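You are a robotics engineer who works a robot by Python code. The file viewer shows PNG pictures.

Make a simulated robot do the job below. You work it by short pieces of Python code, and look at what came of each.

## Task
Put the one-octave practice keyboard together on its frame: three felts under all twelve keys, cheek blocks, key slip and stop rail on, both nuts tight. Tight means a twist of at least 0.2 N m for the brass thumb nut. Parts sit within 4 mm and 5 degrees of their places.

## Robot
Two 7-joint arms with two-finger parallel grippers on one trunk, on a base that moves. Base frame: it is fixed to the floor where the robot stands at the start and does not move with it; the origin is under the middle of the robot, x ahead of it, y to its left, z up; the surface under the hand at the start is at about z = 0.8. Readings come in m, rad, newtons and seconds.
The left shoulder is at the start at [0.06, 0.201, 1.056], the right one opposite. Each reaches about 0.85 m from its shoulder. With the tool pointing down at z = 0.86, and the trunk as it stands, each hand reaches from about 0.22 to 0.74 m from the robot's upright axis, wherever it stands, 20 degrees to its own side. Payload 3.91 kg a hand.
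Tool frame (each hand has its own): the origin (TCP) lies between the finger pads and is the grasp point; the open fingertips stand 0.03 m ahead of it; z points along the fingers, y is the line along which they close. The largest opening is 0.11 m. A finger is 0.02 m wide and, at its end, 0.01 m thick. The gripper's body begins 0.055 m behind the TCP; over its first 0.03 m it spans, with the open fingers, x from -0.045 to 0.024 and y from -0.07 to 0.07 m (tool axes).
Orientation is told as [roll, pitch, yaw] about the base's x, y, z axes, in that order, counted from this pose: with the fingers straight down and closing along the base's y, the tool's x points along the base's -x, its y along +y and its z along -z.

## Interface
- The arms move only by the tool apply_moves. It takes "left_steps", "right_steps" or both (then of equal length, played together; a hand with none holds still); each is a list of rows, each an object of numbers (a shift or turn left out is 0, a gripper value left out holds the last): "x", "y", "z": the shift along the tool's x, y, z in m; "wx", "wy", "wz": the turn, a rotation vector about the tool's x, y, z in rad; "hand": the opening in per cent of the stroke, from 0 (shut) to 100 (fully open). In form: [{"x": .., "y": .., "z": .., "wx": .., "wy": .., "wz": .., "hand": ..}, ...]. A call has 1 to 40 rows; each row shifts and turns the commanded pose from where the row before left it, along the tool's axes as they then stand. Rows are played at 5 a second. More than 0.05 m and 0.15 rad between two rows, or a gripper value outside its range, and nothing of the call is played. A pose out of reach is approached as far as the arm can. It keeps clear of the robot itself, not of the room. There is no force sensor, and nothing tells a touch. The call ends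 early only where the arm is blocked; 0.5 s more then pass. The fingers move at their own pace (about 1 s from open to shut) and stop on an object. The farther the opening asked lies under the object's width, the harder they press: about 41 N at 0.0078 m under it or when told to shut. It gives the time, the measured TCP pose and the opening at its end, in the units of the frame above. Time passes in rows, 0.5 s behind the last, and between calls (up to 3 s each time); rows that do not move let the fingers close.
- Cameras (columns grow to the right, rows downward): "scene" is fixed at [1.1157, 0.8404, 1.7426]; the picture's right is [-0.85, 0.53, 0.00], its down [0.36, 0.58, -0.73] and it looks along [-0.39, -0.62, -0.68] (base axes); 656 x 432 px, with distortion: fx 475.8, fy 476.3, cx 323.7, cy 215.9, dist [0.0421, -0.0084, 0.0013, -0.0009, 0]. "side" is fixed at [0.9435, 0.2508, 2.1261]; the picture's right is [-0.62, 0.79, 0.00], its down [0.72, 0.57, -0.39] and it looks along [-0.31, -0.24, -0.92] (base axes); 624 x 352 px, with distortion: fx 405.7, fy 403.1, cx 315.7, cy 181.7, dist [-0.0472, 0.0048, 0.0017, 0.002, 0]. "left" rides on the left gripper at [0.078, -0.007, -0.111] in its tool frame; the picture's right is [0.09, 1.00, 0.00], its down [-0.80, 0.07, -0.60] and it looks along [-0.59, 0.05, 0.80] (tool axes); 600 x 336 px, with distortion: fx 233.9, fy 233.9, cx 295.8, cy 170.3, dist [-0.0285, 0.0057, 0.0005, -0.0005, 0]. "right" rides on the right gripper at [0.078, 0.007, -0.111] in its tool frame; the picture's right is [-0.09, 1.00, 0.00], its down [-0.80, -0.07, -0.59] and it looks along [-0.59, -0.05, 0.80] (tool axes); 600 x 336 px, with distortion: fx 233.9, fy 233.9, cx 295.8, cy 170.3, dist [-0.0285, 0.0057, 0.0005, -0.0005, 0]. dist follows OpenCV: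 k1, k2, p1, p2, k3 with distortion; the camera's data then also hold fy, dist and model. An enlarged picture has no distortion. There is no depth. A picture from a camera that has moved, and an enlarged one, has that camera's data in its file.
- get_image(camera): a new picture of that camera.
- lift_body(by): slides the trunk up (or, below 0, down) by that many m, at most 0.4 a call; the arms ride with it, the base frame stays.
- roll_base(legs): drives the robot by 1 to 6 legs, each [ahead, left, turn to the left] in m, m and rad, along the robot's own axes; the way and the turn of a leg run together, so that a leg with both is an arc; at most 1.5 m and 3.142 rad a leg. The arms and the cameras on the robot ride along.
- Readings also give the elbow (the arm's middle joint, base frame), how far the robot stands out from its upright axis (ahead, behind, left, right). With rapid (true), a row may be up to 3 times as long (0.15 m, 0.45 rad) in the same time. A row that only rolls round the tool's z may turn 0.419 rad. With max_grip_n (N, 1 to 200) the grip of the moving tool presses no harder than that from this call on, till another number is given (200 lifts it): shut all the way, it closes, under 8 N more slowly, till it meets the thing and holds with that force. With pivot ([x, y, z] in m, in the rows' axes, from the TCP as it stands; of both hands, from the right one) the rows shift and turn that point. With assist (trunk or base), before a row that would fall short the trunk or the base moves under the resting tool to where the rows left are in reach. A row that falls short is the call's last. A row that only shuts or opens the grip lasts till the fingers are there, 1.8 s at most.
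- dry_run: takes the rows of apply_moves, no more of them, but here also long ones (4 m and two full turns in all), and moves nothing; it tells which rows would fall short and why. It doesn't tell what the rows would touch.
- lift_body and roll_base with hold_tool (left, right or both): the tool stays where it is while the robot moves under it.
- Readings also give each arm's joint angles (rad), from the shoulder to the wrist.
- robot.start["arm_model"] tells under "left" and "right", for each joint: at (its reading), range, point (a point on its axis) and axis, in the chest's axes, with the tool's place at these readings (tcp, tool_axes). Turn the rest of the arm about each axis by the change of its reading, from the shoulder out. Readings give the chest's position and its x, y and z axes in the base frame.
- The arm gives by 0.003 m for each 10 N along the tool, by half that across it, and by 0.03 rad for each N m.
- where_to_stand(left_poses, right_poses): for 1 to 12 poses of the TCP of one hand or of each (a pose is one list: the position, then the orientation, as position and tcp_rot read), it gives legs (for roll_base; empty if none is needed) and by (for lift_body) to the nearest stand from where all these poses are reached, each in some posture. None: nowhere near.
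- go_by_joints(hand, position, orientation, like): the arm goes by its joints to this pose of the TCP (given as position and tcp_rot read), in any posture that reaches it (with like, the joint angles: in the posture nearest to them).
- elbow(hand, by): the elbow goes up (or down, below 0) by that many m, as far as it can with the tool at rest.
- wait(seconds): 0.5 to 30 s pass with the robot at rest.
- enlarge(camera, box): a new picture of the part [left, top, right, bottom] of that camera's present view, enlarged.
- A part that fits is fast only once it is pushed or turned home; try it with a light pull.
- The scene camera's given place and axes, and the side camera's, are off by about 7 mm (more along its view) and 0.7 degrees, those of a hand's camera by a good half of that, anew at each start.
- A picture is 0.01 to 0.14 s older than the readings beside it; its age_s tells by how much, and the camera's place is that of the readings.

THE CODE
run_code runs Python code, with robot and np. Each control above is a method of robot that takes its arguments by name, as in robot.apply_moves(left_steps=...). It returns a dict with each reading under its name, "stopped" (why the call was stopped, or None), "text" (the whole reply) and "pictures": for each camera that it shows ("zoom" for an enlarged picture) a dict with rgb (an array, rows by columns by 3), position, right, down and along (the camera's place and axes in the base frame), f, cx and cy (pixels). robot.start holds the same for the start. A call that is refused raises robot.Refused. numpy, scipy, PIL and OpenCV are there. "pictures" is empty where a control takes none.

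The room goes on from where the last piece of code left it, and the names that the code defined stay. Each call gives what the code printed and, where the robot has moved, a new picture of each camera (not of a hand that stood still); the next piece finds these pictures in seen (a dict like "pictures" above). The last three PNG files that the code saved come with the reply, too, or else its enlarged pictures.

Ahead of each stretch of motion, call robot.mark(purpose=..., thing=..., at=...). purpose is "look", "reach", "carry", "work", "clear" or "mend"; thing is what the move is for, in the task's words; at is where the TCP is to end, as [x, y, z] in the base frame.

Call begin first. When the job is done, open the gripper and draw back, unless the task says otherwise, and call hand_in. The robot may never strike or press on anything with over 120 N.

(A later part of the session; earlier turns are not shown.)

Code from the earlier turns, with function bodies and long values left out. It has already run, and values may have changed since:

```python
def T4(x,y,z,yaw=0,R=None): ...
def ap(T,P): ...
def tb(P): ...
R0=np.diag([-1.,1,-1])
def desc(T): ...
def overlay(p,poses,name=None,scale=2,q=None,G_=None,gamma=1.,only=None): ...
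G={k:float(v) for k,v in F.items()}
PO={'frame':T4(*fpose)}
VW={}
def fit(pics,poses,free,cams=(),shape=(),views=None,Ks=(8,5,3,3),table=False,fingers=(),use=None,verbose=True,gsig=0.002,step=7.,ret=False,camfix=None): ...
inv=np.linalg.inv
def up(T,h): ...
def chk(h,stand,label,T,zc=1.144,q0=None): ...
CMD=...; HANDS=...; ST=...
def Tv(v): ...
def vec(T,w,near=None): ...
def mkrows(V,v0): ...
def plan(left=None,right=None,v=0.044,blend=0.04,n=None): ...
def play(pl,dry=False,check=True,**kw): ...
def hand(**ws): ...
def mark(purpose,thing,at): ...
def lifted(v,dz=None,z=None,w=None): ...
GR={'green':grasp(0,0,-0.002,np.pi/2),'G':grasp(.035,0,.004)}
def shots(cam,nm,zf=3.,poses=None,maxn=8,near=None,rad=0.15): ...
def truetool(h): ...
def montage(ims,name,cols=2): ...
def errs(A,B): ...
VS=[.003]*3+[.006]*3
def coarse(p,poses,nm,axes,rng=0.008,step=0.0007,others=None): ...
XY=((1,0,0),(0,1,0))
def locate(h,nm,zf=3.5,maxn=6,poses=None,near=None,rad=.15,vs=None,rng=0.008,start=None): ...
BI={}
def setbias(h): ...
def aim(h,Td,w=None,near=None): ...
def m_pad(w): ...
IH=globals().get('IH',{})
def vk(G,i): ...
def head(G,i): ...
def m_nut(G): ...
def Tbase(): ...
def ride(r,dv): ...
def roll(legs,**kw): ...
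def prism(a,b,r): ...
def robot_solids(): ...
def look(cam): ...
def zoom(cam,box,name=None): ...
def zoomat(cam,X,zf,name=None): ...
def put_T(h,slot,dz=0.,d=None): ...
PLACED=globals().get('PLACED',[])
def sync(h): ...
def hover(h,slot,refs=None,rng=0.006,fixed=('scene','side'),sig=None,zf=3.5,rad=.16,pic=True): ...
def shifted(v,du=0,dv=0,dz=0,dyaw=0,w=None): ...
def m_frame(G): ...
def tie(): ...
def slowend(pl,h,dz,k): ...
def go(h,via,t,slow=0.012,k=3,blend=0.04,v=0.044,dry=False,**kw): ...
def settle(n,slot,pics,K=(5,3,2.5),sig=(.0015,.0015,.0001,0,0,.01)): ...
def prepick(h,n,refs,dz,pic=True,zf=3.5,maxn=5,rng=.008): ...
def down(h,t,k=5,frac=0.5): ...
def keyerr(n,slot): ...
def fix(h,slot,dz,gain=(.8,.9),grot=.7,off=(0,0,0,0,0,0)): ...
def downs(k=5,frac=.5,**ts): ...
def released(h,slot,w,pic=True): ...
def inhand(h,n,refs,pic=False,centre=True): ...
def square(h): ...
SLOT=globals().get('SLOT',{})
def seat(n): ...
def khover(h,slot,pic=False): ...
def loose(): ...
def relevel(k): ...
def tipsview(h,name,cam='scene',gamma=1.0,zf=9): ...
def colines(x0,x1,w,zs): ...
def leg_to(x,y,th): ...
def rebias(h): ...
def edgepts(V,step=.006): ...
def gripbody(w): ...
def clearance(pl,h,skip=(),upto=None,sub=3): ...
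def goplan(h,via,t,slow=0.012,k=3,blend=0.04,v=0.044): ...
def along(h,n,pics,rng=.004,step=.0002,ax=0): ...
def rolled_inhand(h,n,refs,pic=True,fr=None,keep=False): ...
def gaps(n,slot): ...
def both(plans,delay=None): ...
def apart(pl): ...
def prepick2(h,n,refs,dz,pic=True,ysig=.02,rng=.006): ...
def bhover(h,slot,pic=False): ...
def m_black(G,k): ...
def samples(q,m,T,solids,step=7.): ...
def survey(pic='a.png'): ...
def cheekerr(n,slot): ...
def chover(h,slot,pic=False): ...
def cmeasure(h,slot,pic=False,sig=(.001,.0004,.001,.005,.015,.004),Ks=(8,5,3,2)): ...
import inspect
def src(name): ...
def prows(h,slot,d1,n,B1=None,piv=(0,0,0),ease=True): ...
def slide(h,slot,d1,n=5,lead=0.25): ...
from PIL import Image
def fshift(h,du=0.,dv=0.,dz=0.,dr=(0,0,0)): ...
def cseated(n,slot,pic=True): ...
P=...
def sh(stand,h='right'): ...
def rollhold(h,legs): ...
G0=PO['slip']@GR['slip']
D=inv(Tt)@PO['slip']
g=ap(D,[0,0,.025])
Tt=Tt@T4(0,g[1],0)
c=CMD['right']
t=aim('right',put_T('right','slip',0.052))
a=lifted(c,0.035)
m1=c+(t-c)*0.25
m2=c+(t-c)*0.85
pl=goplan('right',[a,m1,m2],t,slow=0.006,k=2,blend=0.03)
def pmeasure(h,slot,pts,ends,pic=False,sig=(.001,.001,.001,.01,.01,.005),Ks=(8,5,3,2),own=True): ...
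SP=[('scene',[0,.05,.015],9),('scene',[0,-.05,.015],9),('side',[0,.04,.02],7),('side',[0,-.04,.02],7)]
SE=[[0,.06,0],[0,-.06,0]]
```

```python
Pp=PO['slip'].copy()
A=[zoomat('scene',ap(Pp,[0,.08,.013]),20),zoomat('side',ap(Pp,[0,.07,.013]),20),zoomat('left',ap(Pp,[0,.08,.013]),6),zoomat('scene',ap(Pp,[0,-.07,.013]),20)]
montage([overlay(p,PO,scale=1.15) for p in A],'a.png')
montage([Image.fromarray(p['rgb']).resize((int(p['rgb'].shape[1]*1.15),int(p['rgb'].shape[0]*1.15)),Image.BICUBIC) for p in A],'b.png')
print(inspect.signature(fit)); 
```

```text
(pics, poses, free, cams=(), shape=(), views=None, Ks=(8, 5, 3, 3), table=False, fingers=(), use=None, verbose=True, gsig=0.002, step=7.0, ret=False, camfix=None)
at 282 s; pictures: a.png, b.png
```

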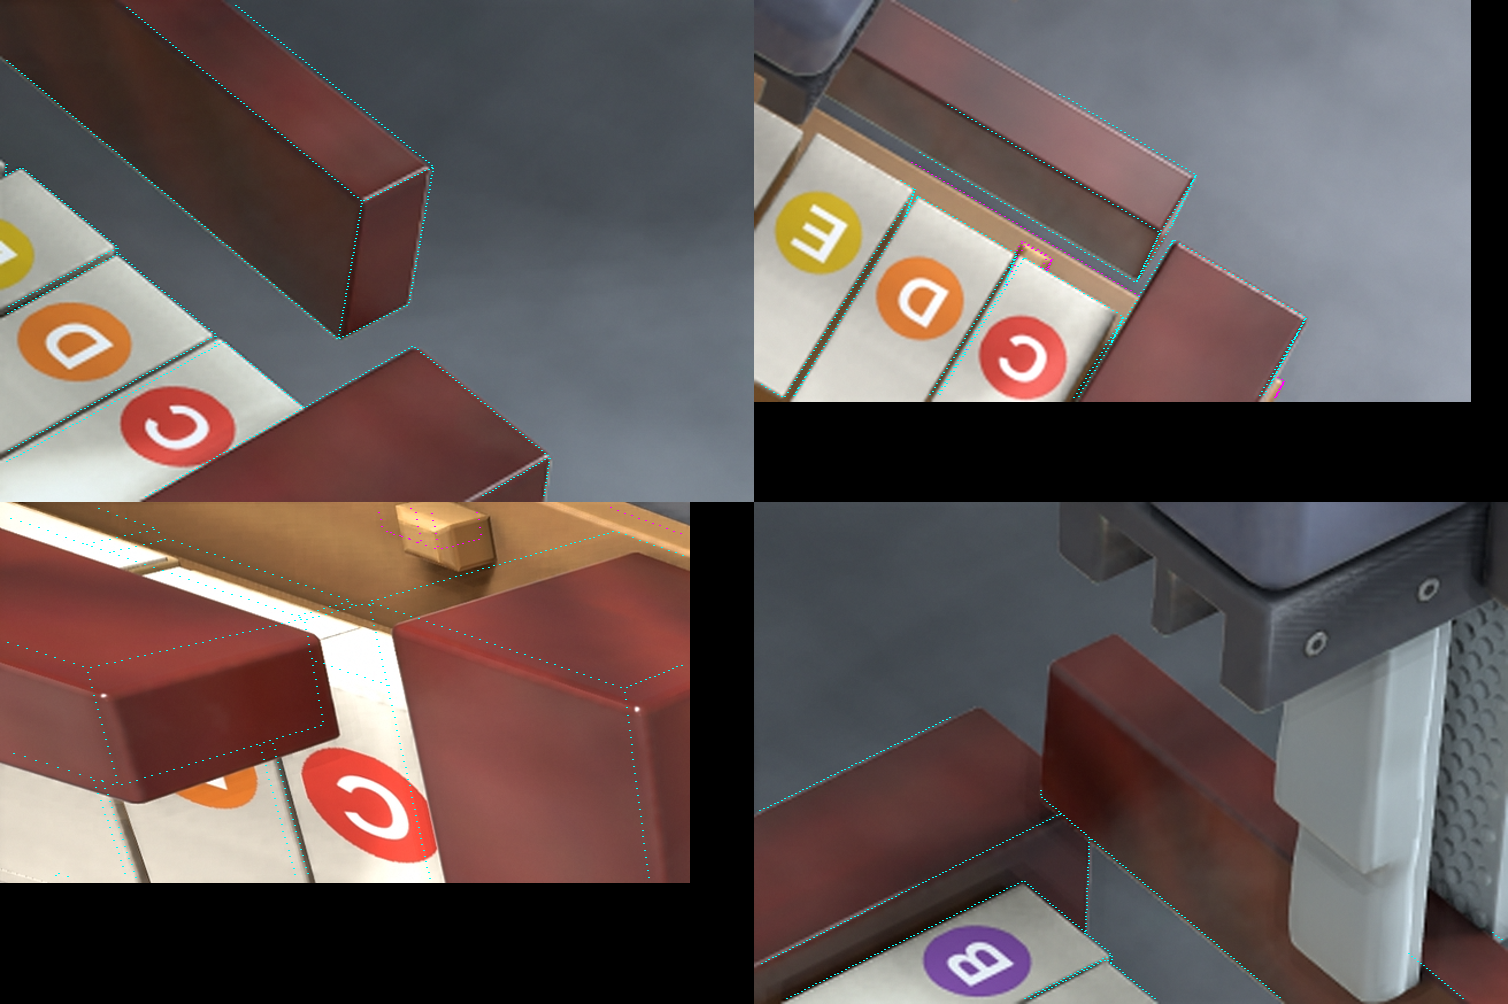

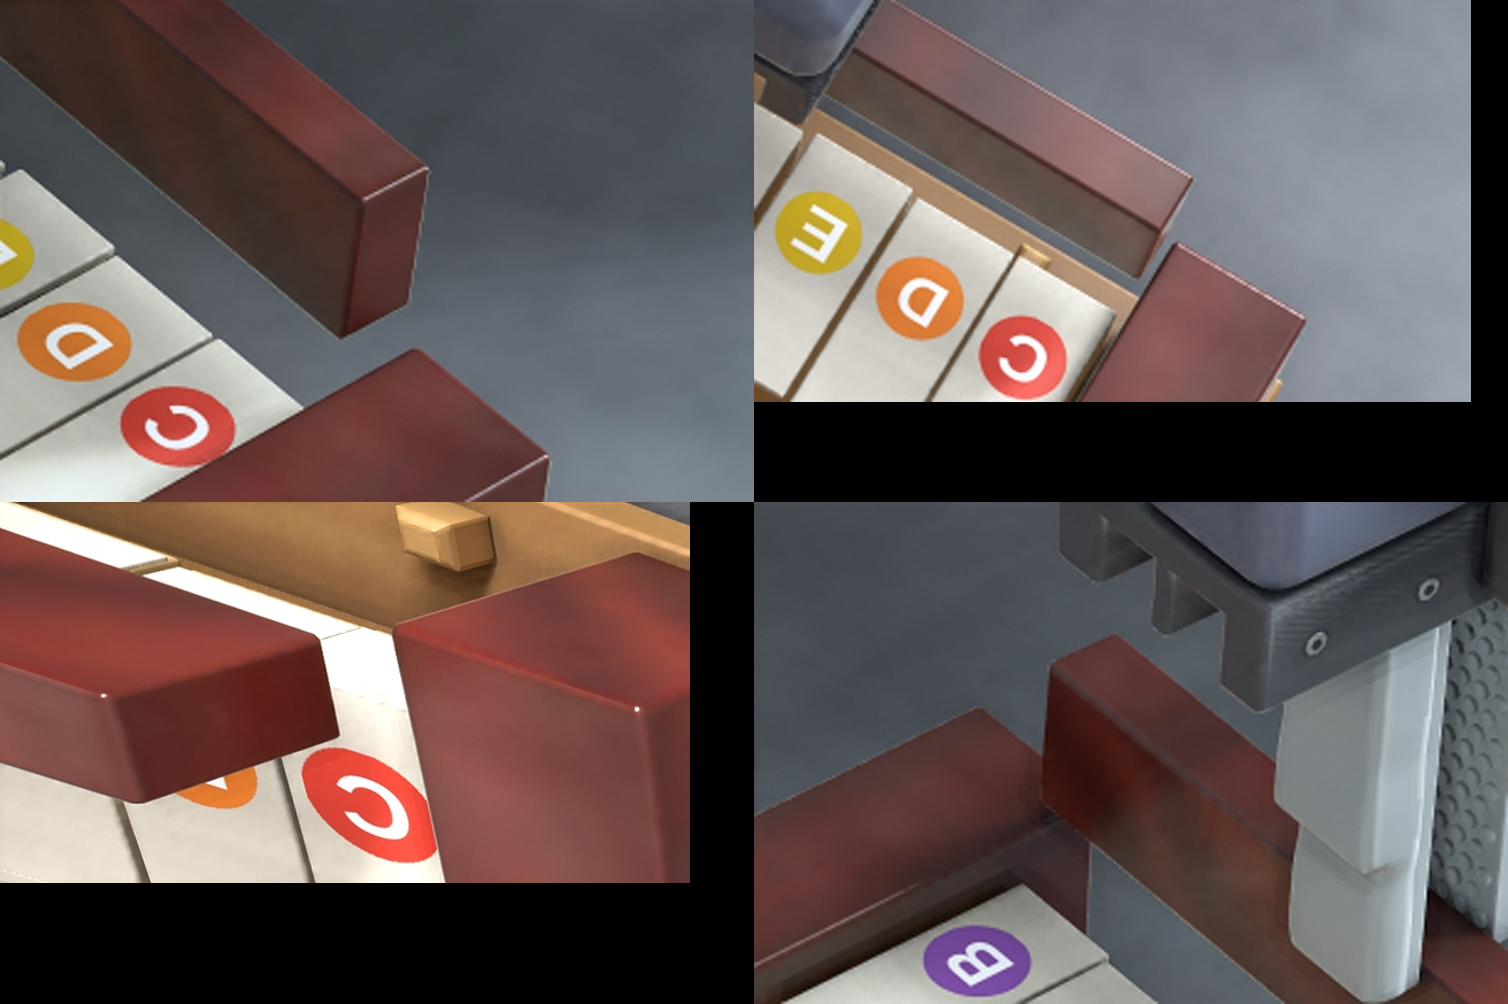

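```python
refs=['frame']+PLACED
b=look('left'); VW[b['view']]=np.zeros(6)
d=coarse(b,PO,refs,XY,0.008); VW[b['view']][:3]-=d; print(d)
fit([b],PO,{},views=VS,Ks=(2.5,2,1.5),step=4,use=refs)
F=PO['frame']
TL=[zoomat('left',ap(F,[.01,.075,.035]),5),zoomat('left',ap(F,[.04,.06,.045]),4),zoomat('left',ap(F,[.12,.07,.05]),4),zoomat('left',ap(F,[.2,.09,.05]),4)]
fit(TL,PO,{},views=VS,Ks=(8,5,4,3),use=refs); print(np.round(VW[b['view']]*1000,1))
Pp=PO['slip'].copy()
TS=[zoomat(c,ap(Pp,p),z) for c,p,z in SP]+shots('right',['slip'],4.5,maxn=2)+[zoomat('left',ap(Pp,[0,.065,.013]),6)]
g0={k:G[k] for k in ('slw','slh','sll')}
fit(TS,PO,{'slip':[.001,.001,.001,.01,.05,.005]},shape=('slw','slh','sll'),Ks=(10,6,4,3),use=['slip'])
print({k:round(G[k]*1000,2) for k in g0}, errs(PO['slip'],F@seat('slip')))
montage([overlay(p,PO,scale=1.15) for p in TL[:2]+TS[-1:]+TS[:1]],'a.png')
```

```text
[0.0018 0.0018 0.    ]
le/C n22 m1.09  le/D n37 m0.88  le/E n31 m0.42  le/F n30 m0.44  le/G n11 m0.49  le/cheek2 n89 m0.25  le/frame n51 m0.51  le/k1 n38 m0.22  le/k2 n53 m0.23  le/k3 n3 m1.21  le/k4 n19 m0.41
le/C n41 m2.63  le/D n123 m0.27  le/E n102 m0.43  le/F n101 m0.36  le/G n20 m1.33  le/cheek2 n318 m0.56  le/frame n178 m0.29  le/k1 n123 m0.80  le/k2 n179 m0.73  le/k3 n3 m0.12  le/k4 n46 m0.57
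[-1.5 -2.7 -2.  -2.6 -2.5 -0. ]
le/slip n76 m2.07  ri/slip n150 m0.31  sc/slip n328 m0.56  si/slip n182 m0.66
{'slw': np.float64(6.66), 'slh': np.float64(27.3), 'sll': np.float64(81.35)} [  0.67   0.34  53.83  -3.85 -36.95  -6.87]
at 282 s; pictures: a.png
```

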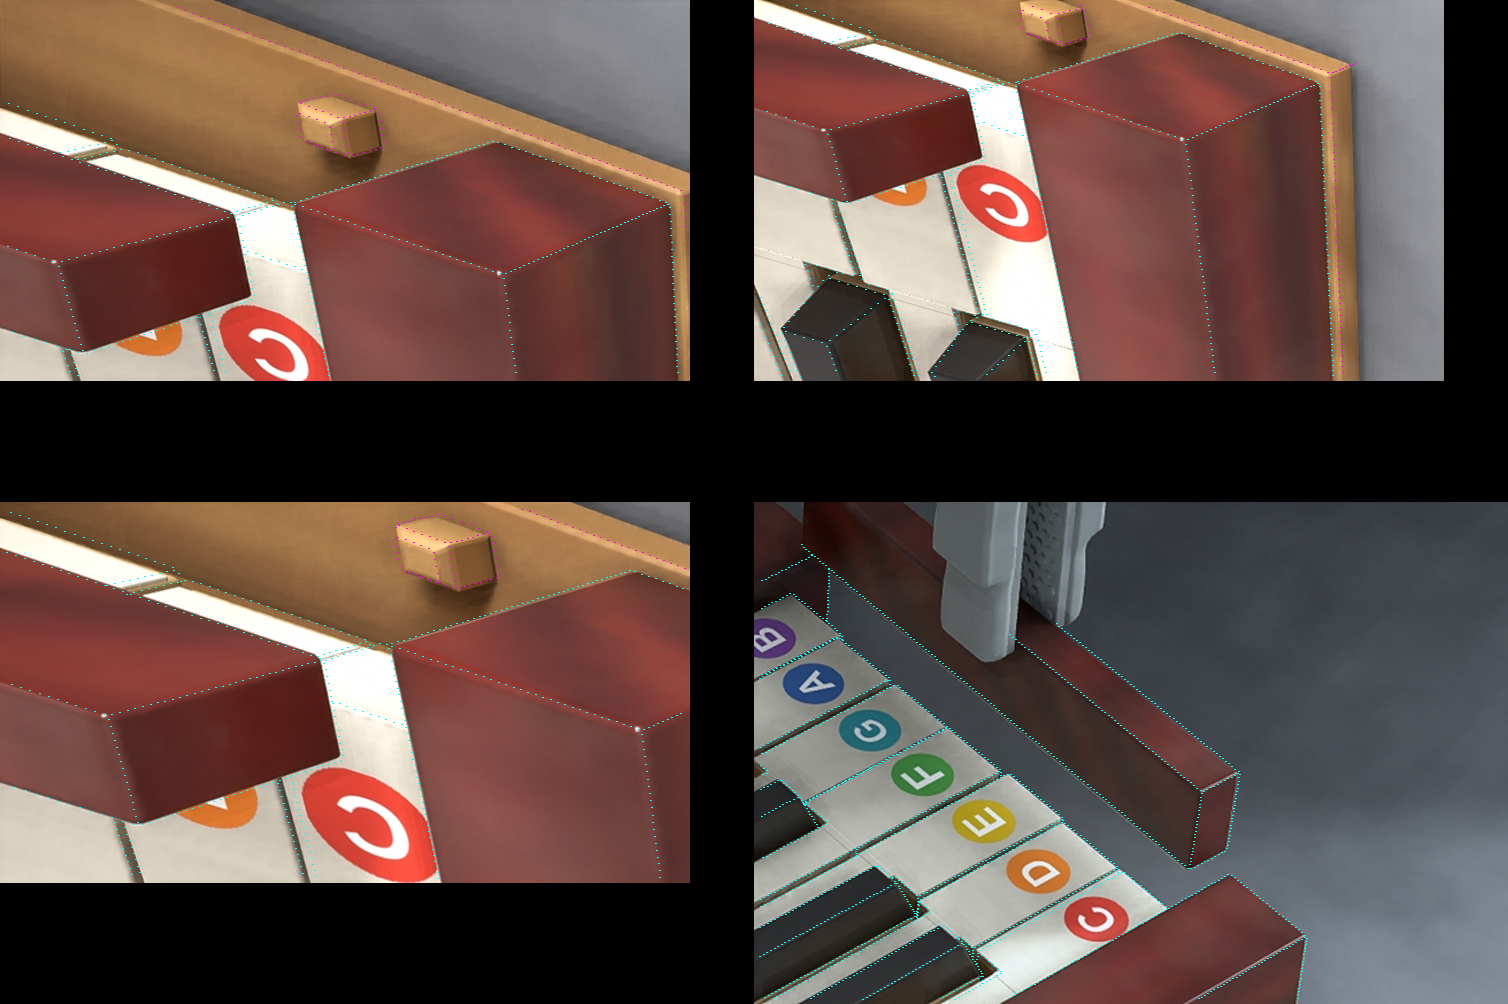

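```python
IH['right']=('slip',inv(truetool('right'))@PO['slip'])
t=prows('right','slip',[0,0,17.,0,-15,-1],2)['right'][-1]; print(np.round((t-CMD['right'])*1000,1))
a=t.copy(); a[2]=CMD['right'][2]-0.007; pl=plan(right=[a,t],blend=0.003,n=7); clearance(pl,'right')
mark('carry','key slip',put_T('right','slip')[:3,3]); play(pl)
def slipmeasure(pic=True):
    e,E=pmeasure('right','slip',SP,SE,sig=(.001,.001,.001,.005,.005,.004),Ks=(8,5,3,2),pic=pic); return e,E
LV=VW[b['view']].copy()
e,E=slipmeasure()
```

```text
[  0.6  -0.5 -36.8  22.   -3.7   5.9   0. ]
7 rows; gaps: part-cheek2 1.9 @7.0; part-cheek1 2.2 @7.0; part-E 2.7 @7.0; part-B 2.8 @7.0; hand-F 3.1 @7.0; hand-G 3.2 @7.0; part-C 3.4 @2.7; part-D 3.7 @2.7; part-F 4.0 @7.0; part-A 4.0 @2.7; part-G 4.1 @7.0; hand-E 4.9 @7.0; part-frame 7.1 @7.0; part-green 16.7 @5.0; hand-frame 19.9 @7.0; hand-A 21.7 @6.7; hand-D 26.8 @7.0; part-table 28.1 @7.0
from grip [ -0.83   1.47  15.58   5.63 -11.99   1.06]
sc/slip n142 m0.56  si/slip n113 m0.64
ri/slip n148 m0.37  sc/slip n148 m0.49  si/slip n114 m0.63
slip in grip [  0.73  -0.63   0.29  -0.14 -10.88  -2.02]
true-cmd [ 1.8  2.5 -0.1 -1.5 -6.9 -4.9] tool in part [ 0.0007 -0.002   0.0543  3.0963  0.0015 -1.5711]
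slip centre [-0.1   0.84 15.88] rot [  5.51 -22.87  -0.99] ends [array([-0.05,  0.84, 16.21]), array([-0.16,  0.84, 15.55])]
at 284 s; pictures: scene, right, side, a.png
```

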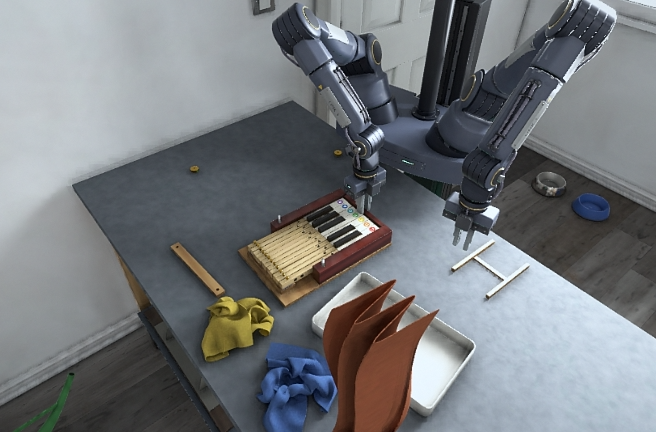

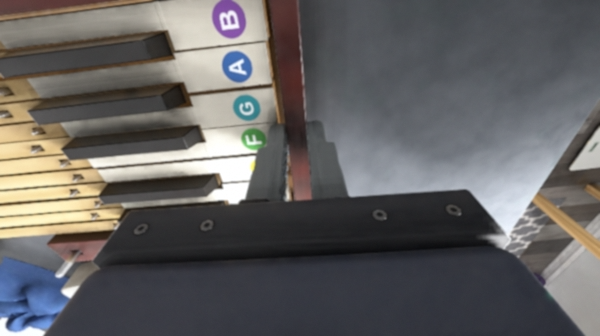

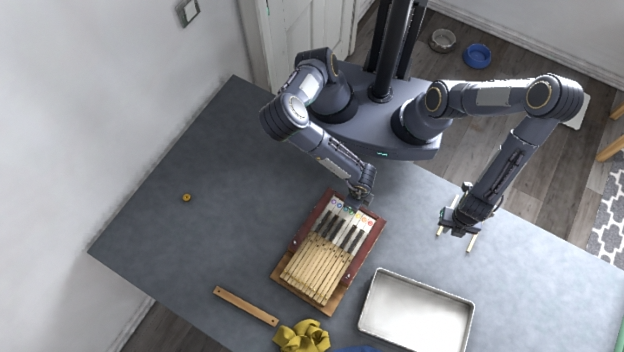

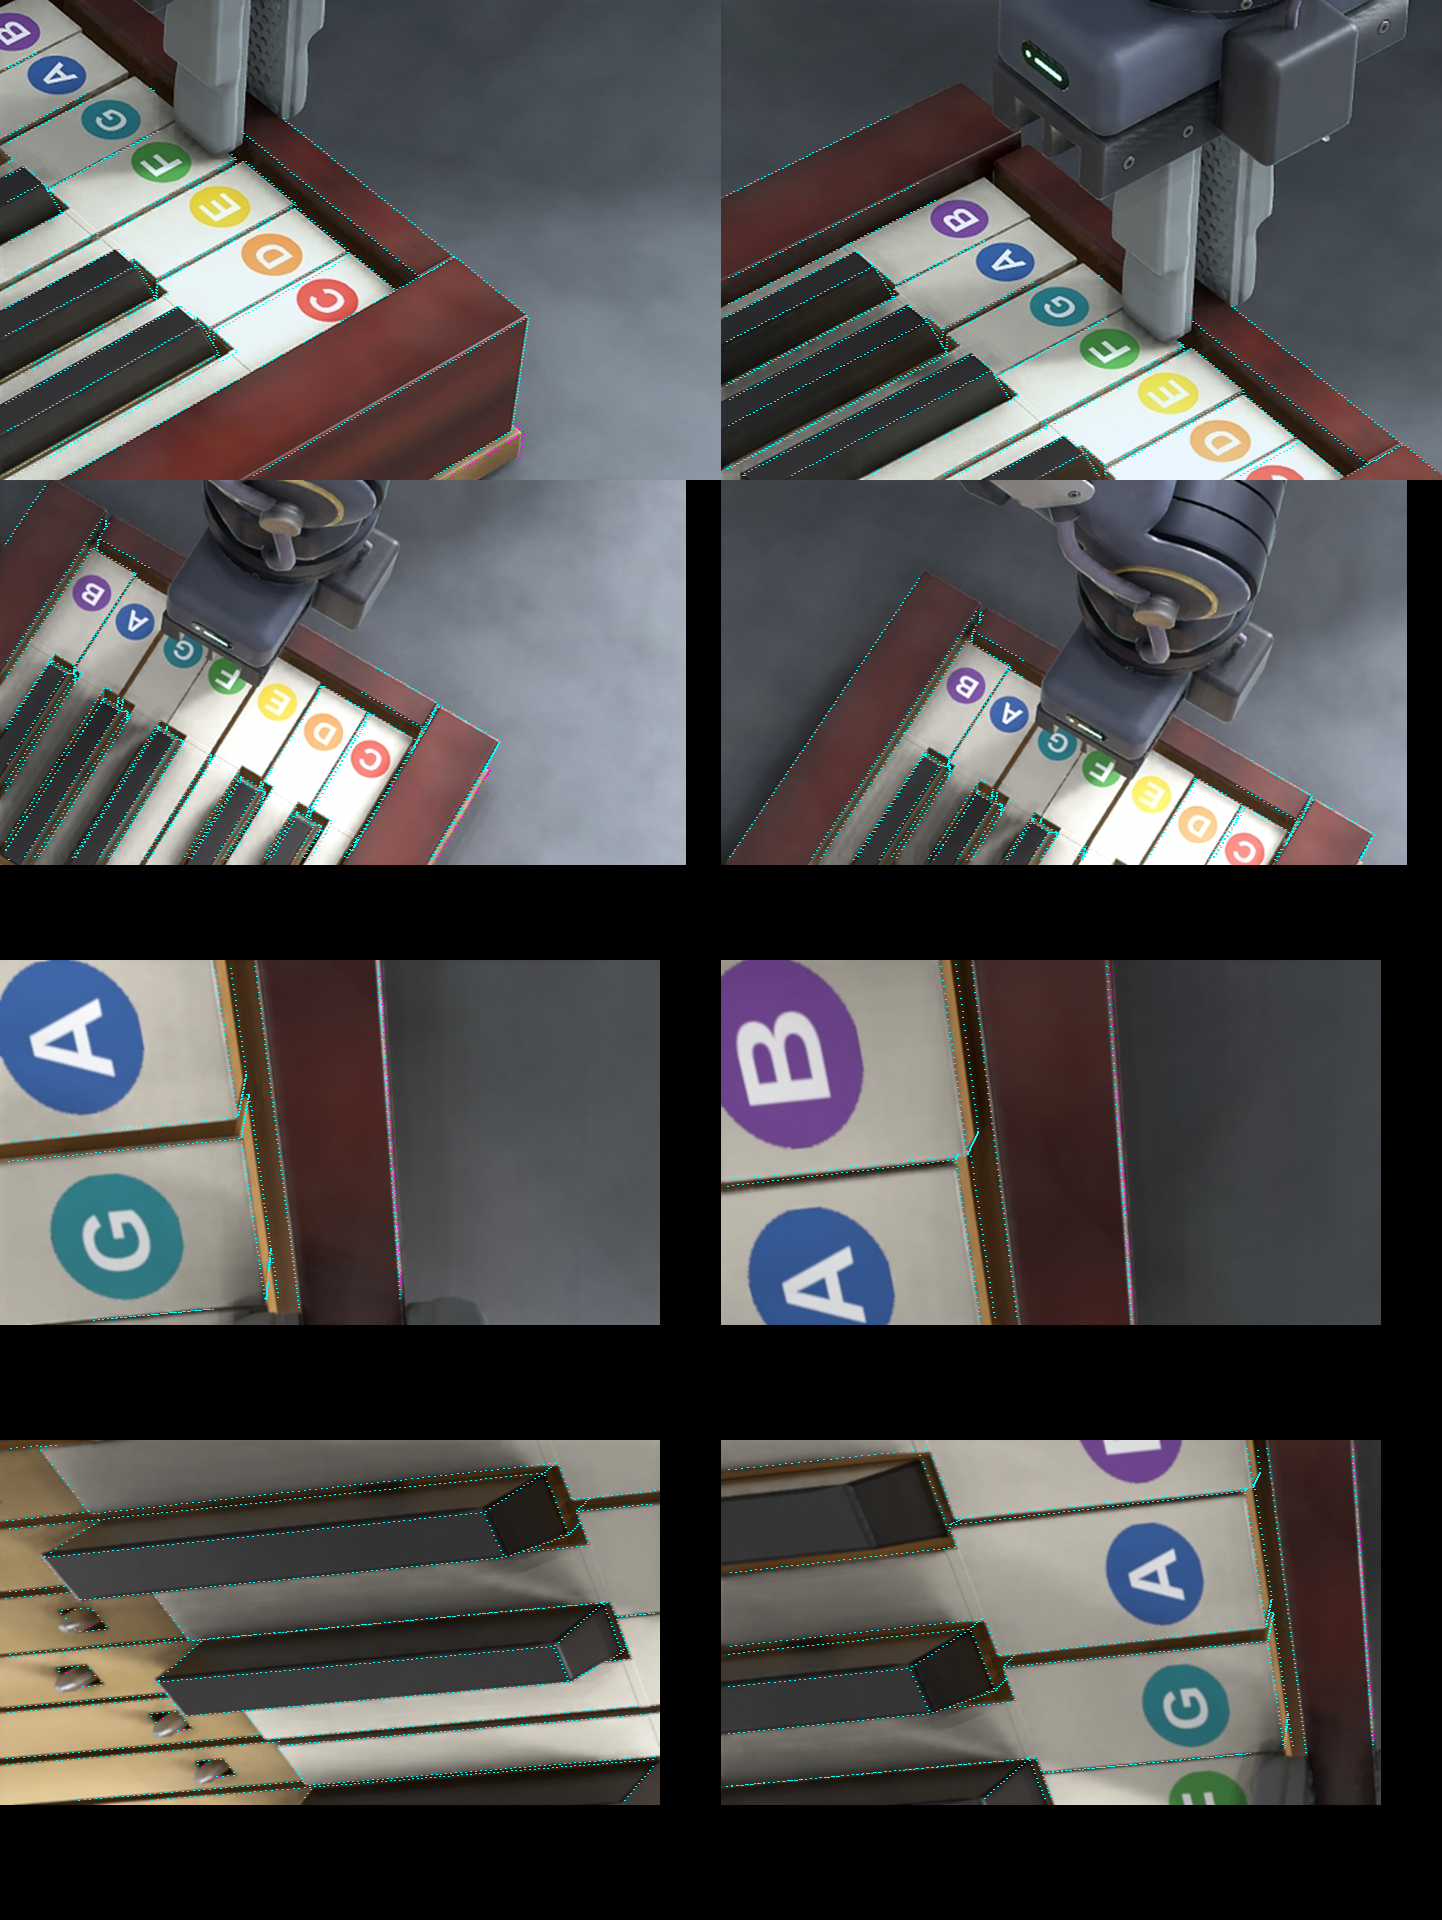

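```python
def leftslip(pic=True):
    b=look('left'); VW[b['view']]=LV.copy(); refs=['frame']+PLACED
    TL=[zoomat('left',ap(F,[.01,.075,.03]),5),zoomat('left',ap(F,[.04,.06,.045]),4),zoomat('left',ap(F,[.12,.07,.05]),4)]
    fit(TL,PO,{},views=VS,Ks=(4,3),use=[r for r in refs if r!='slip'],verbose=False); print(np.round((VW[b['view']]-LV)*1000,1))
    Pp=PO['slip'].copy(); A=[zoomat('left',ap(Pp,[0,.062,.01]),6),zoomat('left',ap(Pp,[0,.02,.01]),6)]
    TS=[zoomat(c,ap(Pp,p),z) for c,p,z in SP]+A
    fit(TS,PO,{'slip':[.001,.001,.002,.01,.03,.005]},Ks=(8,6,4,3),use=['slip']); e=errs(PO['slip'],F@seat('slip')); print('slip',e)
    if pic: montage([overlay(p,PO,scale=1.25) for p in A]+[Image.fromarray(p['rgb']).resize((750,415),Image.BICUBIC) for p in A],'a.png')
    return e
e=leftslip()
```

```text
[-0.2 -0.1  0.1  0.2 -0.2  0.3]
le/slip n194 m0.89  sc/slip n138 m0.55  si/slip n116 m0.71
slip [ -0.65   0.88  15.53   6.5  -17.29  -2.85]
at 284 s; pictures: a.png
```

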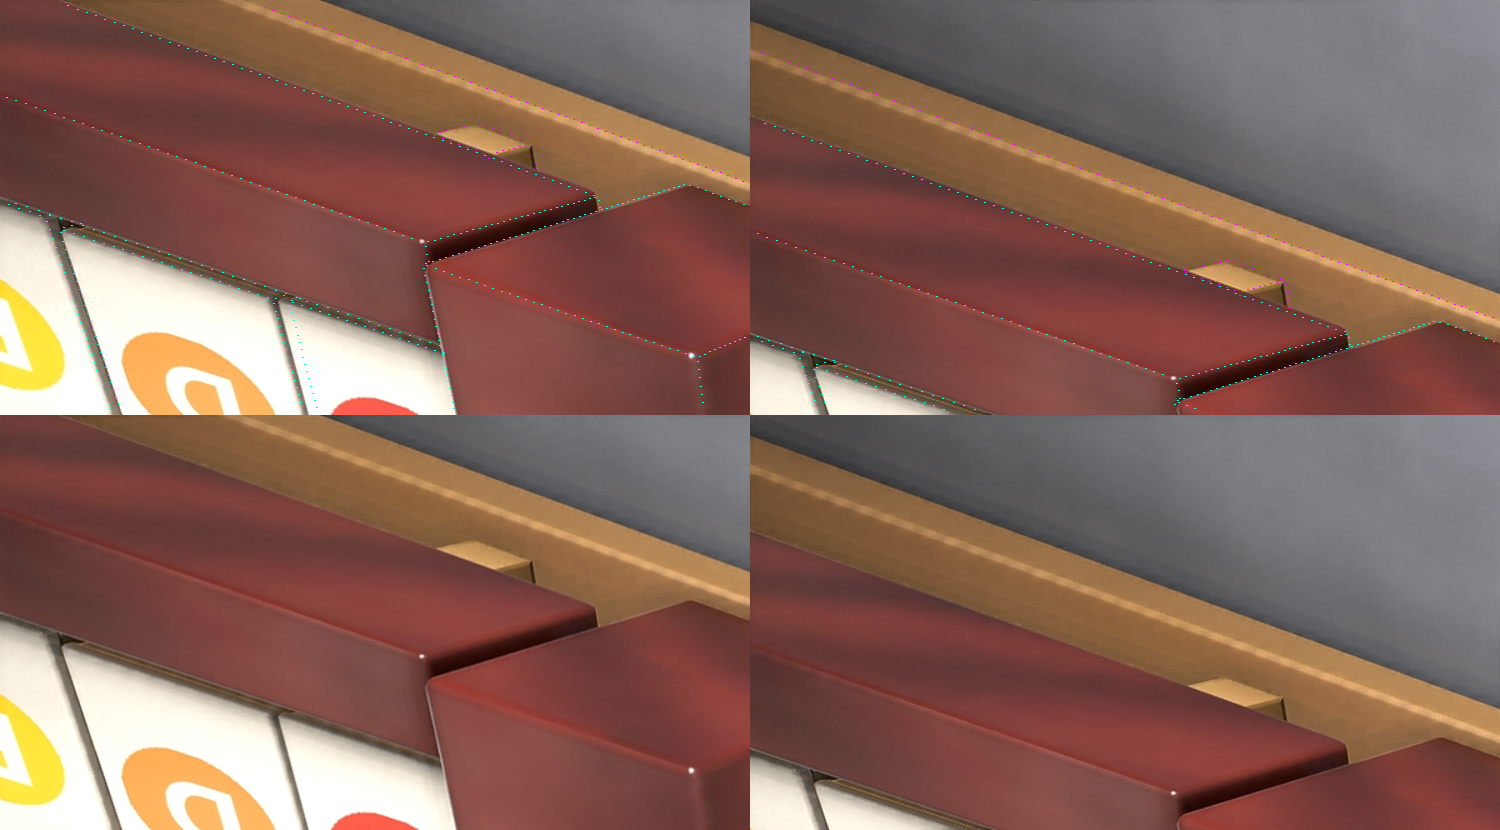

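```python
IH['right']=('slip',inv(truetool('right'))@PO['slip'])
t=fshift('right',0.4,-0.7,-9.3,(0,3,0)); mark('carry','key slip',t); down('right',t,k=5,frac=0.25)
PO['slip']=up(PO['slip'],-0.0093)
print('reading-cmd',np.round((vec(HANDS['right'][0],0,CMD['right'][5])-CMD['right'])[:6]*1000,1),HANDS['right'][1])
e=leftslip()
```

```text
reading-cmd [ 3.3  3.2  1.1 -6.9 -3.9  0.4] 0.0129
[ 0.   0.1 -0.1 -1.3  0.5  0.1]
le/slip n198 m0.47  sc/slip n118 m1.15  si/slip n106 m0.51
slip [-0.07  0.06  7.35 -4.6  -4.27 -3.38]
at 285 s; pictures: scene, right, side, a.png
```

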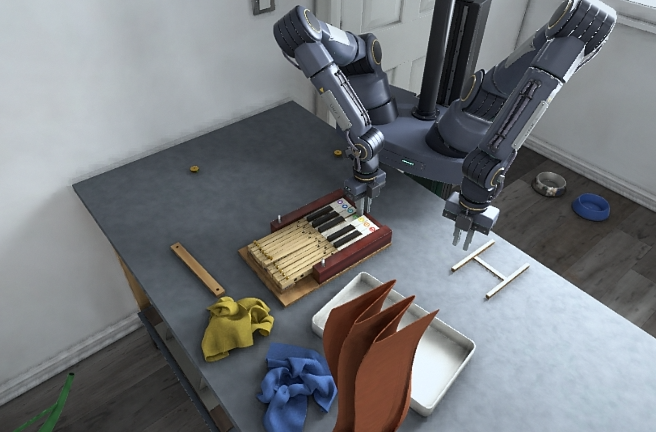

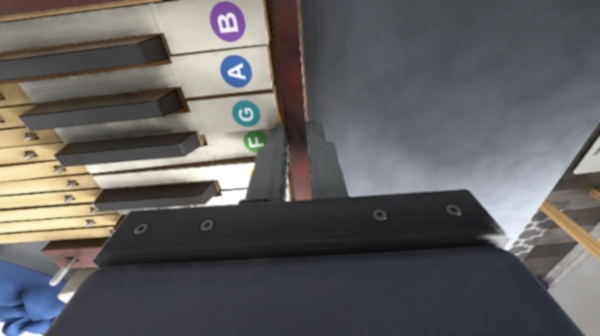

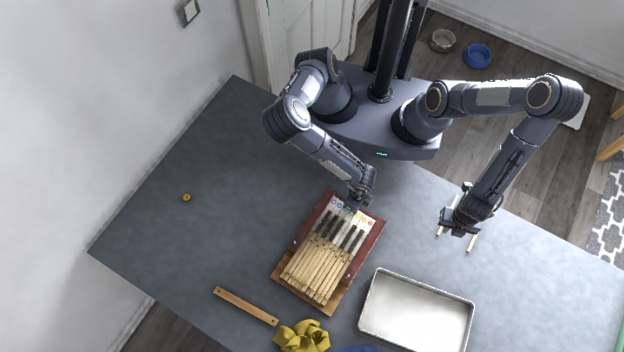

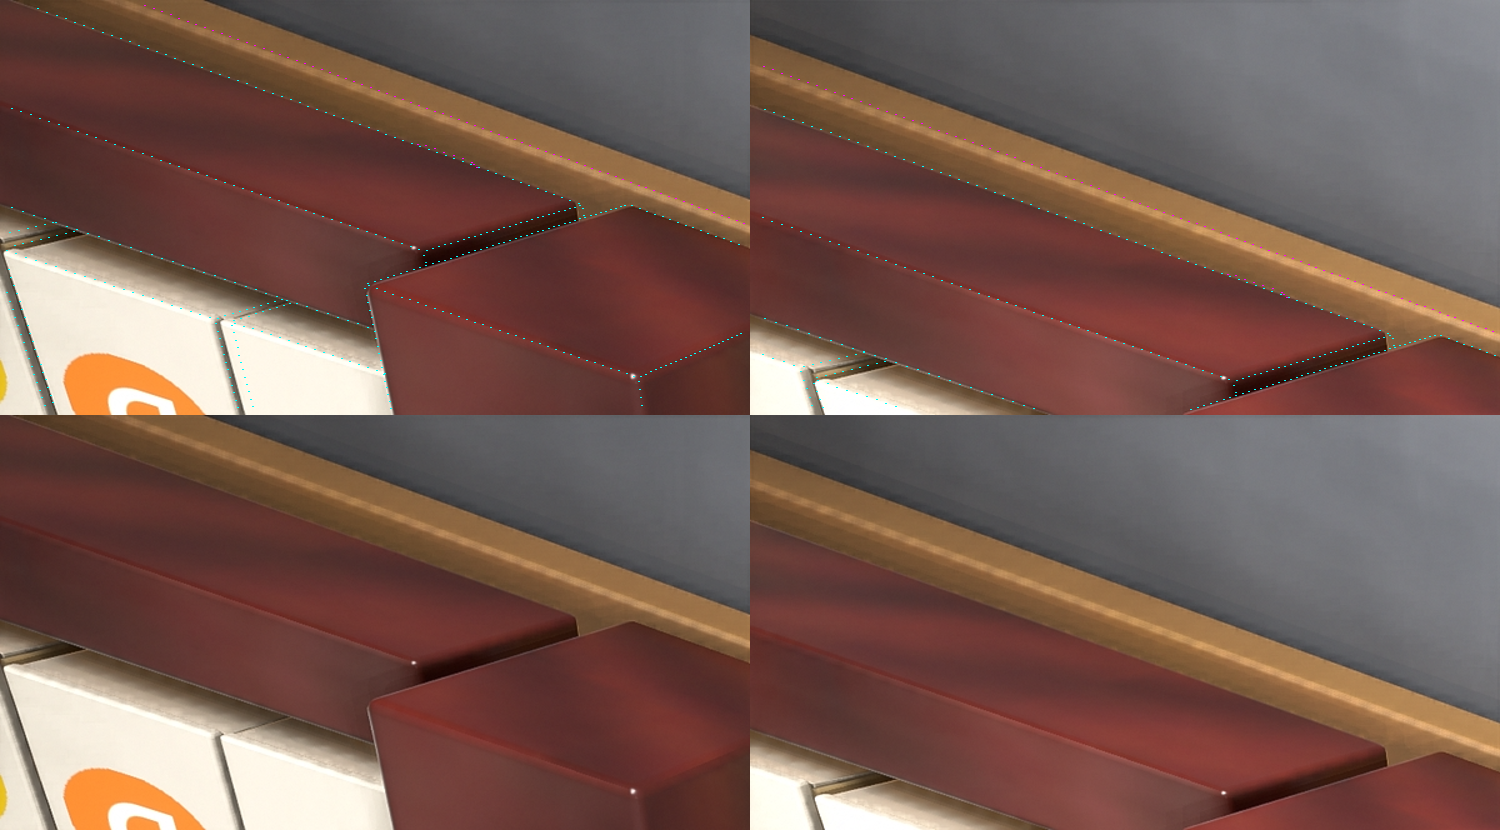

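```python
mark('clear','key slip',CMD['right']); hand(right=0.019); IH.pop('right')
PO['slip']=up(F@seat('slip'),0.001); e=leftslip()
```

```text
[ 0.   0.1 -0.1 -1.2  0.7  0.1]
le/slip n209 m0.35  sc/slip n70 m0.42  si/slip n80 m0.65
slip [ 0.09 -0.02  0.75 -7.51  5.03 -1.04]
at 286 s; pictures: scene, right, side, a.png
```

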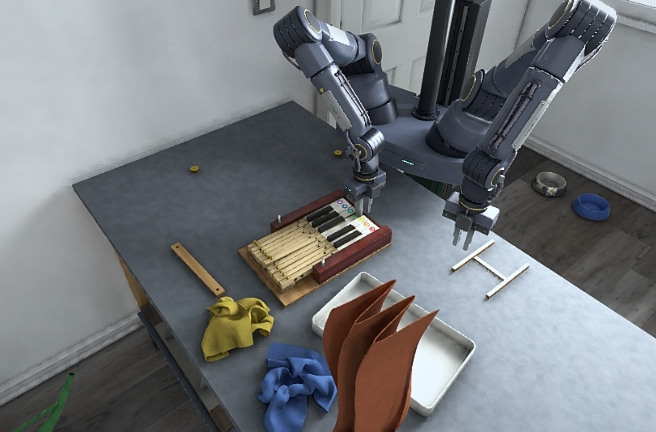

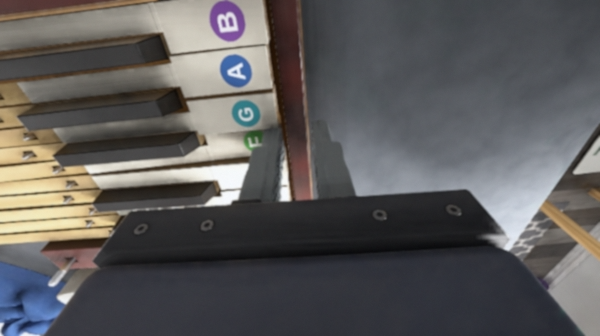

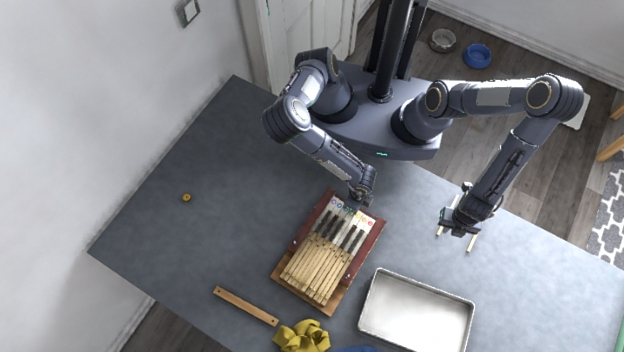

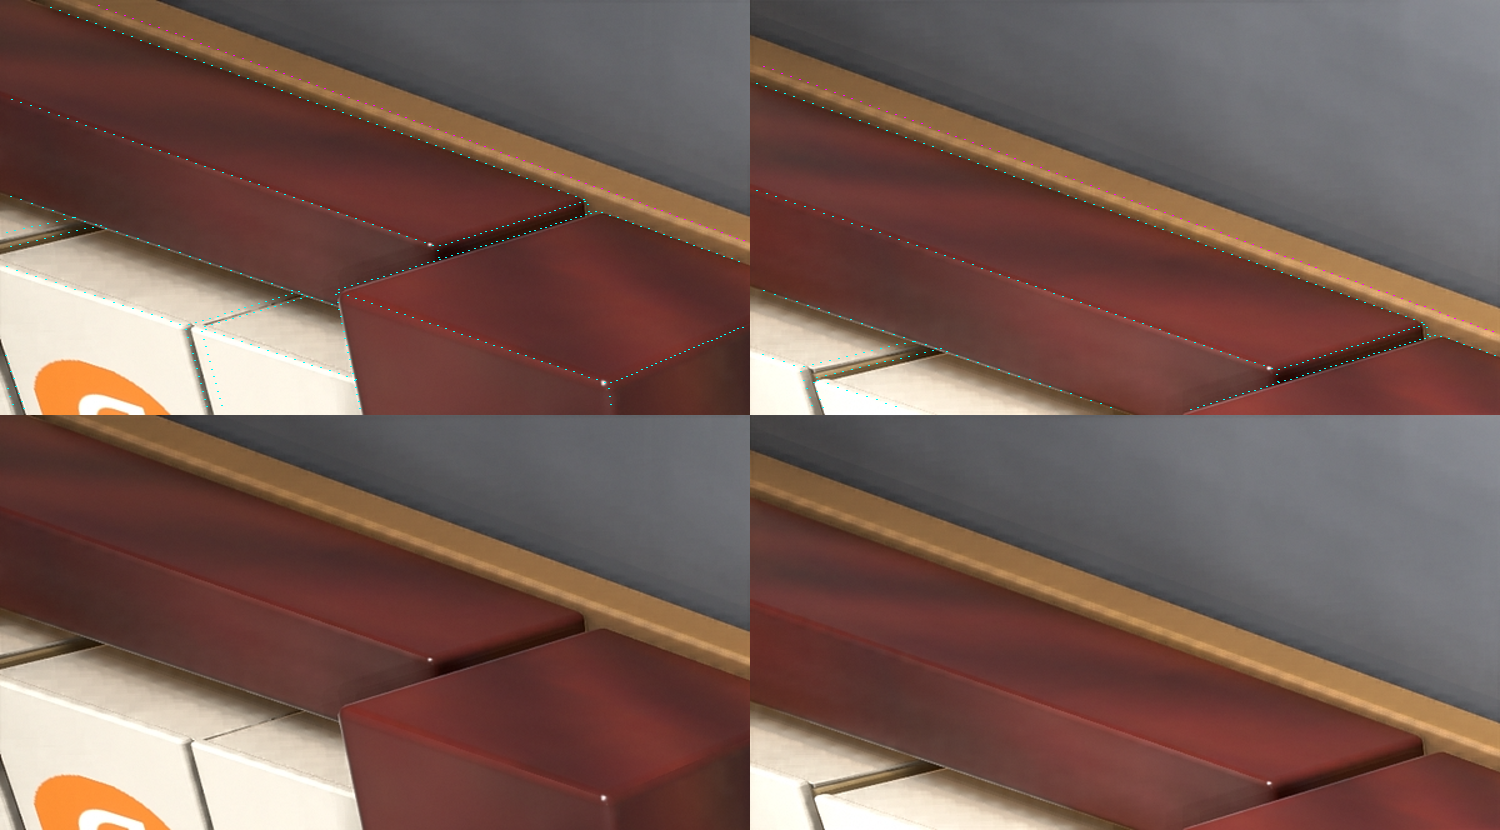

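```python
PLACED.append('slip'); SLOT['slip']='slip'
def chestT(stand=None):
    if stand is None:
        c=ST['chest position']; a=ST['chest axes'][0]; stand=(c[0],c[1],np.arctan2(a[1],a[0]))
    return T4(stand[0],stand[1],0,stand[2])
def emulate(h,stand,W):
    "dry run of world waypoints as they would lie for the robot at another stand"
    M=chestT()@inv(chestT(stand)); dy=np.arctan2(M[1,0],M[0,0]); V=[]; last=CMD[h]
    for w in W:
        v=vec(M@Tv(w),CMD[h][6],w[5]+dy); k=int(np.ceil(max(np.abs(v[3:6]-last[3:6]).max()/1.2,1)))
        V+=[last+(v-last)*(i+1)/k for i in range(k)]; last=v
    d=robot.dry_run(**{h+'_steps':mkrows(np.array(V),CMD[h])}); print(len(V),'rows:',d['text'][:700])
for st in [(0.205,0.11,28),(0.2,0.08,35),(0.21,0.13,30)]:
    S5=(st[0],st[1],np.radians(st[2])); print(st,tb(S5[:2]))
    chk('right',S5,'rail pick',P['rail pick']); chk('right',S5,'rail put',P['rail put'])
    for y in (0.0,1.0): chk('right',S5,'nut2',T4(0.817,-0.418,0.833,y)@T4(0,0,0,R=R0))
    for y in (-1.5,-0.5): chk('right',S5,'nut1',T4(0.368,-0.251,0.833,y)@T4(0,0,0,R=R0),q0=[1.7,.5,0,2.2,-1,.5,0])
    chk('right',S5,'nutR',P['nutR']); chk('right',S5,'nutL',P['nutL'])
    emulate('right',S5,[np.array(w) for w in [[.71,.09,.95,0,0,1.66,0],[.964,-.012,.88,0,0,1.76,0],[.964,-.012,.832,0,0,1.76,0],[.9,0,.93,0,0,1.7,0],[.71,.09,.93,0,0,1.66,0],[.817,-.418,.89,0,0,0,0],[.817,-.418,.833,0,0,0,0],[.7,.19,.95,0,0,0,0],[.6,-.2,.93,0,0,-.5,0],[.368,-.251,.87,0,0,-1.,0],[.368,-.251,.833,0,0,-1.,0],[.6,-.2,.93,0,0,-.5,0],[.72,0,.93,0,0,0,0]]])
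```

```text
(0.205, 0.11, 28) [[0.2177 0.082 ]]
right rail pick    err 0.000 dist 0.613 yaw  101 q [ 0.53  1.32  0.2   0.58 -0.56  1.14 -1.55] elbow [ 0.69 -0.07  1.17]
right rail put     err 0.000 dist 0.383 yaw   95 q [ 0.3   0.78  0.16  1.87 -0.86  0.62 -0.62] elbow [ 0.62 -0.07  1.35]
right nut2         err 0.000 dist 0.600 yaw    0 q [ 1.24  1.09  0.2   0.71 -0.36  1.04 -0.55] elbow [ 0.59 -0.28  1.19]
right nut2         err 0.000 dist 0.600 yaw   57 q [ 1.24  1.09  0.2   0.71 -0.36  1.04 -1.55] elbow [ 0.59 -0.28  1.19]
right nut1         err 0.000 dist 0.212 yaw  -86 q [ 1.86  0.62 -0.09  2.4  -0.7  -0.26  0.77] elbow [ 0.43 -0.31  1.34]
right nut1         err 0.000 dist 0.212 yaw  -29 q [ 1.86  0.62 -0.09  2.4  -0.7  -0.26 -0.23] elbow [ 0.43 -0.31  1.34]
right nutR         err 0.000 dist 0.371 yaw    5 q [ 0.53  0.64  0.15  1.92 -0.8   0.59  0.65] elbow [ 0.59 -0.13  1.36]
right nutL         err 0.000 dist 0.418 yaw    5 q [ 0.09  0.88  0.19  1.74 -0.8   0.72  1.09] elbow [ 0.62 -0.    1.34]
14 rows: every row is in reach
(0.2, 0.08, 35) [[0.2088 0.0529]]
right rail pick    err 0.000 dist 0.602 yaw  101 q [ 0.64  1.24  0.2   0.69 -0.55  1.08 -1.51] elbow [ 0.7  -0.08  1.18]
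right rail put     err 0.000 dist 0.375 yaw   95 q [ 0.38  0.74  0.15  1.9  -0.86  0.59 -0.57] elbow [ 0.63 -0.06  1.35]
right nut2         err 0.000 dist 0.583 yaw    0 q [ 1.37  1.02  0.18  0.84 -0.31  0.97 -0.55] elbow [ 0.6  -0.28  1.22]
right nut2         err 0.000 dist 0.583 yaw   57 q [ 1.37  1.02  0.19  0.84 -0.31  0.97 -1.55] elbow [ 0.6  -0.28  1.22]
right nut1         err 0.000 dist 0.200 yaw  -86 q [ 2.01  0.65 -0.09  2.43 -0.72 -0.34  0.77] elbow [ 0.44 -0.32  1.33]
right nut1         err 0.000 dist 0.200 yaw  -29 q [ 2.01  0.65 -0.09  2.43 -0.72 -0.34 -0.23] elbow [ 0.44 -0.32  1.33]
right nutR         err 0.000 dist 0.360 yaw    5 q [ 0.61  0.6   0.14  1.96 -0.79  0.55  0.69] elbow [ 0.6  -0.12  1.37]
right nutL         err 0.000 dist 0.415 yaw    5 q [ 0.16  0.85  0.18  1.75 -0.8   0.71  1.13] elbow [ 0.63 -0.    1.34]
14 rows: every row is in reach
(0.21, 0.13, 30) [[0.2253 0.1012]]
right rail pick    err 0.000 dist 0.603 yaw  101 q [ 0.61  1.25  0.2   0.69 -0.55  1.08 -1.57] elbow [ 0.69 -0.06  1.18]
right rail put     err 0.000 dist 0.365 yaw   95 q [ 0.38  0.72  0.15  1.94 -0.89  0.57 -0.64] elbow [ 0.62 -0.05  1.35]
right nut2         err 0.000 dist 0.608 yaw    0 q [ 1.31  1.11  0.2   0.63 -0.33  1.08 -0.62] elbow [ 0.59 -0.26  1.18]
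right nut2         err 0.000 dist 0.608 yaw   57 q [ 1.31  1.11  0.2   0.63 -0.33  1.08 -1.62] elbow [ 0.59 -0.26  1.18]
right nut1         err 0.000 dist 0.236 yaw  -86 q [ 1.99  0.61 -0.04  2.33 -0.98 -0.2   1.01] elbow [ 0.42 -0.28  1.34]
right nut1         err 0.000 dist 0.236 yaw  -29 q [ 1.99  0.61 -0.04  2.33 -0.99 -0.2   0.01] elbow [ 0.42 -0.28  1.34]
right nutR         err 0.000 dist 0.359 yaw    5 q [ 0.62  0.59  0.14  1.97 -0.79  0.55  0.59] elbow [ 0.59 -0.11  1.37]
right nutL         err 0.000 dist 0.396 yaw    5 q [ 0.16  0.82  0.18  1.82 -0.83  0.67  1.1 ] elbow [0.63 0.01 1.35]
14 rows: every row is in reach
at 286 s; pictures: scene, side
```

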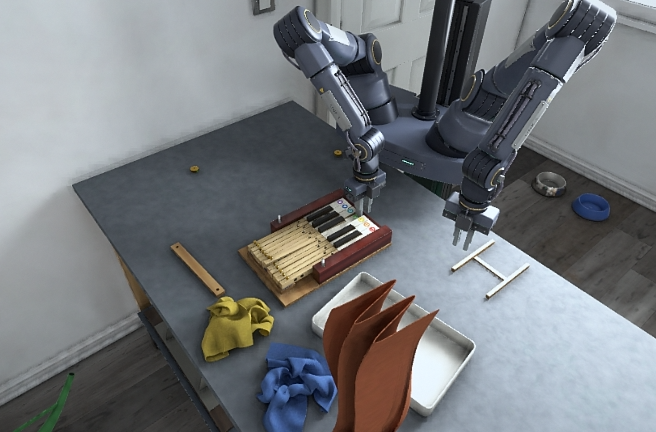

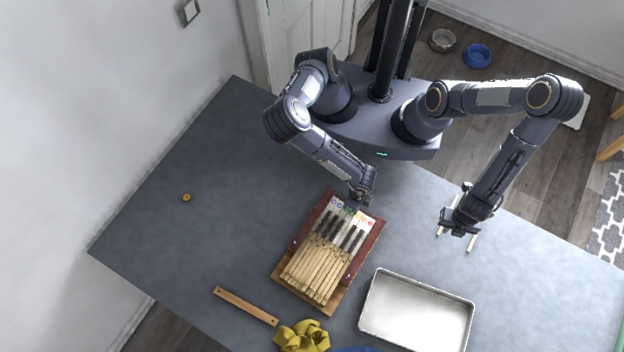

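```python
c=CMD['right']; b=np.array([0.80,0.02,0.945,0,0,1.73,0.04]); a=lifted(c,0.03); a2=a+(b-a)*0.2; a2[2]=0.94
pl=plan(right=[a,a2,b],blend=0.02,v=0.04); print(np.round(pl['right'][:4],3)); play(pl,dry=True); clearance(pl,'right')
mark('clear','key slip',b); play(pl)
S5=(0.205,0.105,np.radians(30)); print(leg_to(*S5))
mark('reach','stop rail',P['rail pick'][:3,3])
r=rollhold('right',[leg_to(*S5)]); print(r['stopped'],tb(r['chest position'][:2])); rebias('right')
survey()
```

```text
[[0.491 0.065 0.884 0.024 0.003 1.67  0.019]
 [0.503 0.063 0.909 0.023 0.003 1.672 0.019]
 [0.536 0.059 0.929 0.02  0.002 1.678 0.019]
 [0.573 0.053 0.94  0.018 0.002 1.686 0.019]]
11 rows; every row is in reach
11 rows; gaps: hand-F -7.7 @0.0; hand-G -1.0 @0.3; hand-slip 2.6 @0.0; hand-E 4.3 @0.0; hand-frame 12.6 @0.0; hand-A 21.9 @1.7; hand-green 22.5 @0.0; hand-D 26.4 @0.0
[0.0976, 0.1547, 0.1467]
held hand moved [-3.73 -3.85 -0.    0.98 -1.98 -8.  ] base [0.2022, 0.1049, 0.53] [0.2075, 0.1038, 1.1467]
None [[0.2194 0.0756]]
right bias from the reading [ 8.5  6.2 -0.9  2.  -4.  11. ]
C C hole [0.09 0.49 0.2 ] front pin [0.09 0.01 0.2 ] tail [0.09 1.01 0.2 ] rot [-0.06  0.01  3.47]
C# k1 hole [1.02 0.11 0.49] front pin [ 1.02 -0.18  0.77] tail [1.02 0.54 0.08] rot [-0.32  2.72  2.87]
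D D hole [0.45 0.6  0.33] front pin [0.45 0.51 0.44] tail [0.45 0.7  0.22] rot [-0.54  0.76  0.65]
D# k2 hole [ 0.36 -0.26  0.44] front pin [0.36 0.2  0.7 ] tail [ 0.36 -0.92  0.05] rot [-0.2   2.6  -4.45]
E E hole [-0.58 -0.09  0.31] front pin [-0.58  0.31  0.39] tail [-0.58 -0.53  0.22] rot [-1.14  0.58 -2.91]
F F hole [ 0.81 -0.31  0.33] front pin [0.81 0.25 0.4 ] tail [ 0.81 -0.91  0.25] rot [-0.    0.49 -4.03]
F# k4 hole [-0.35 -0.14  0.46] front pin [-0.35  0.18  0.71] tail [-0.35 -0.61  0.09] rot [-0.24  2.45 -3.13]
G G hole [0.72 0.44 0.24] front pin [0.72 0.52 0.4 ] tail [0.72 0.36 0.07] rot [ 0.53  1.13 -0.54]
G# k3 hole [1.34 0.62 0.37] front pin [1.34 0.23 0.61] tail [1.33 1.21 0.01] rot [0.17 2.39 3.89]
A A hole [0.92 0.53 0.28] front pin [ 0.92 -0.4   0.36] tail [0.91 1.53 0.2 ] rot [-0.2   0.54  6.71]
A# k5 hole [-1.06 -0.27  0.16] front pin [-1.06 -0.78  0.14] tail [-1.06  0.49  0.2 ] rot [ 0.26 -0.24  5.06]
B B hole [-0.35 -0.3   0.21] front pin [-0.35  0.09  0.36] tail [-0.35 -0.73  0.05] rot [ 0.03  1.08 -2.83]
at 294 s; pictures: scene, right, left, side, a.png
```

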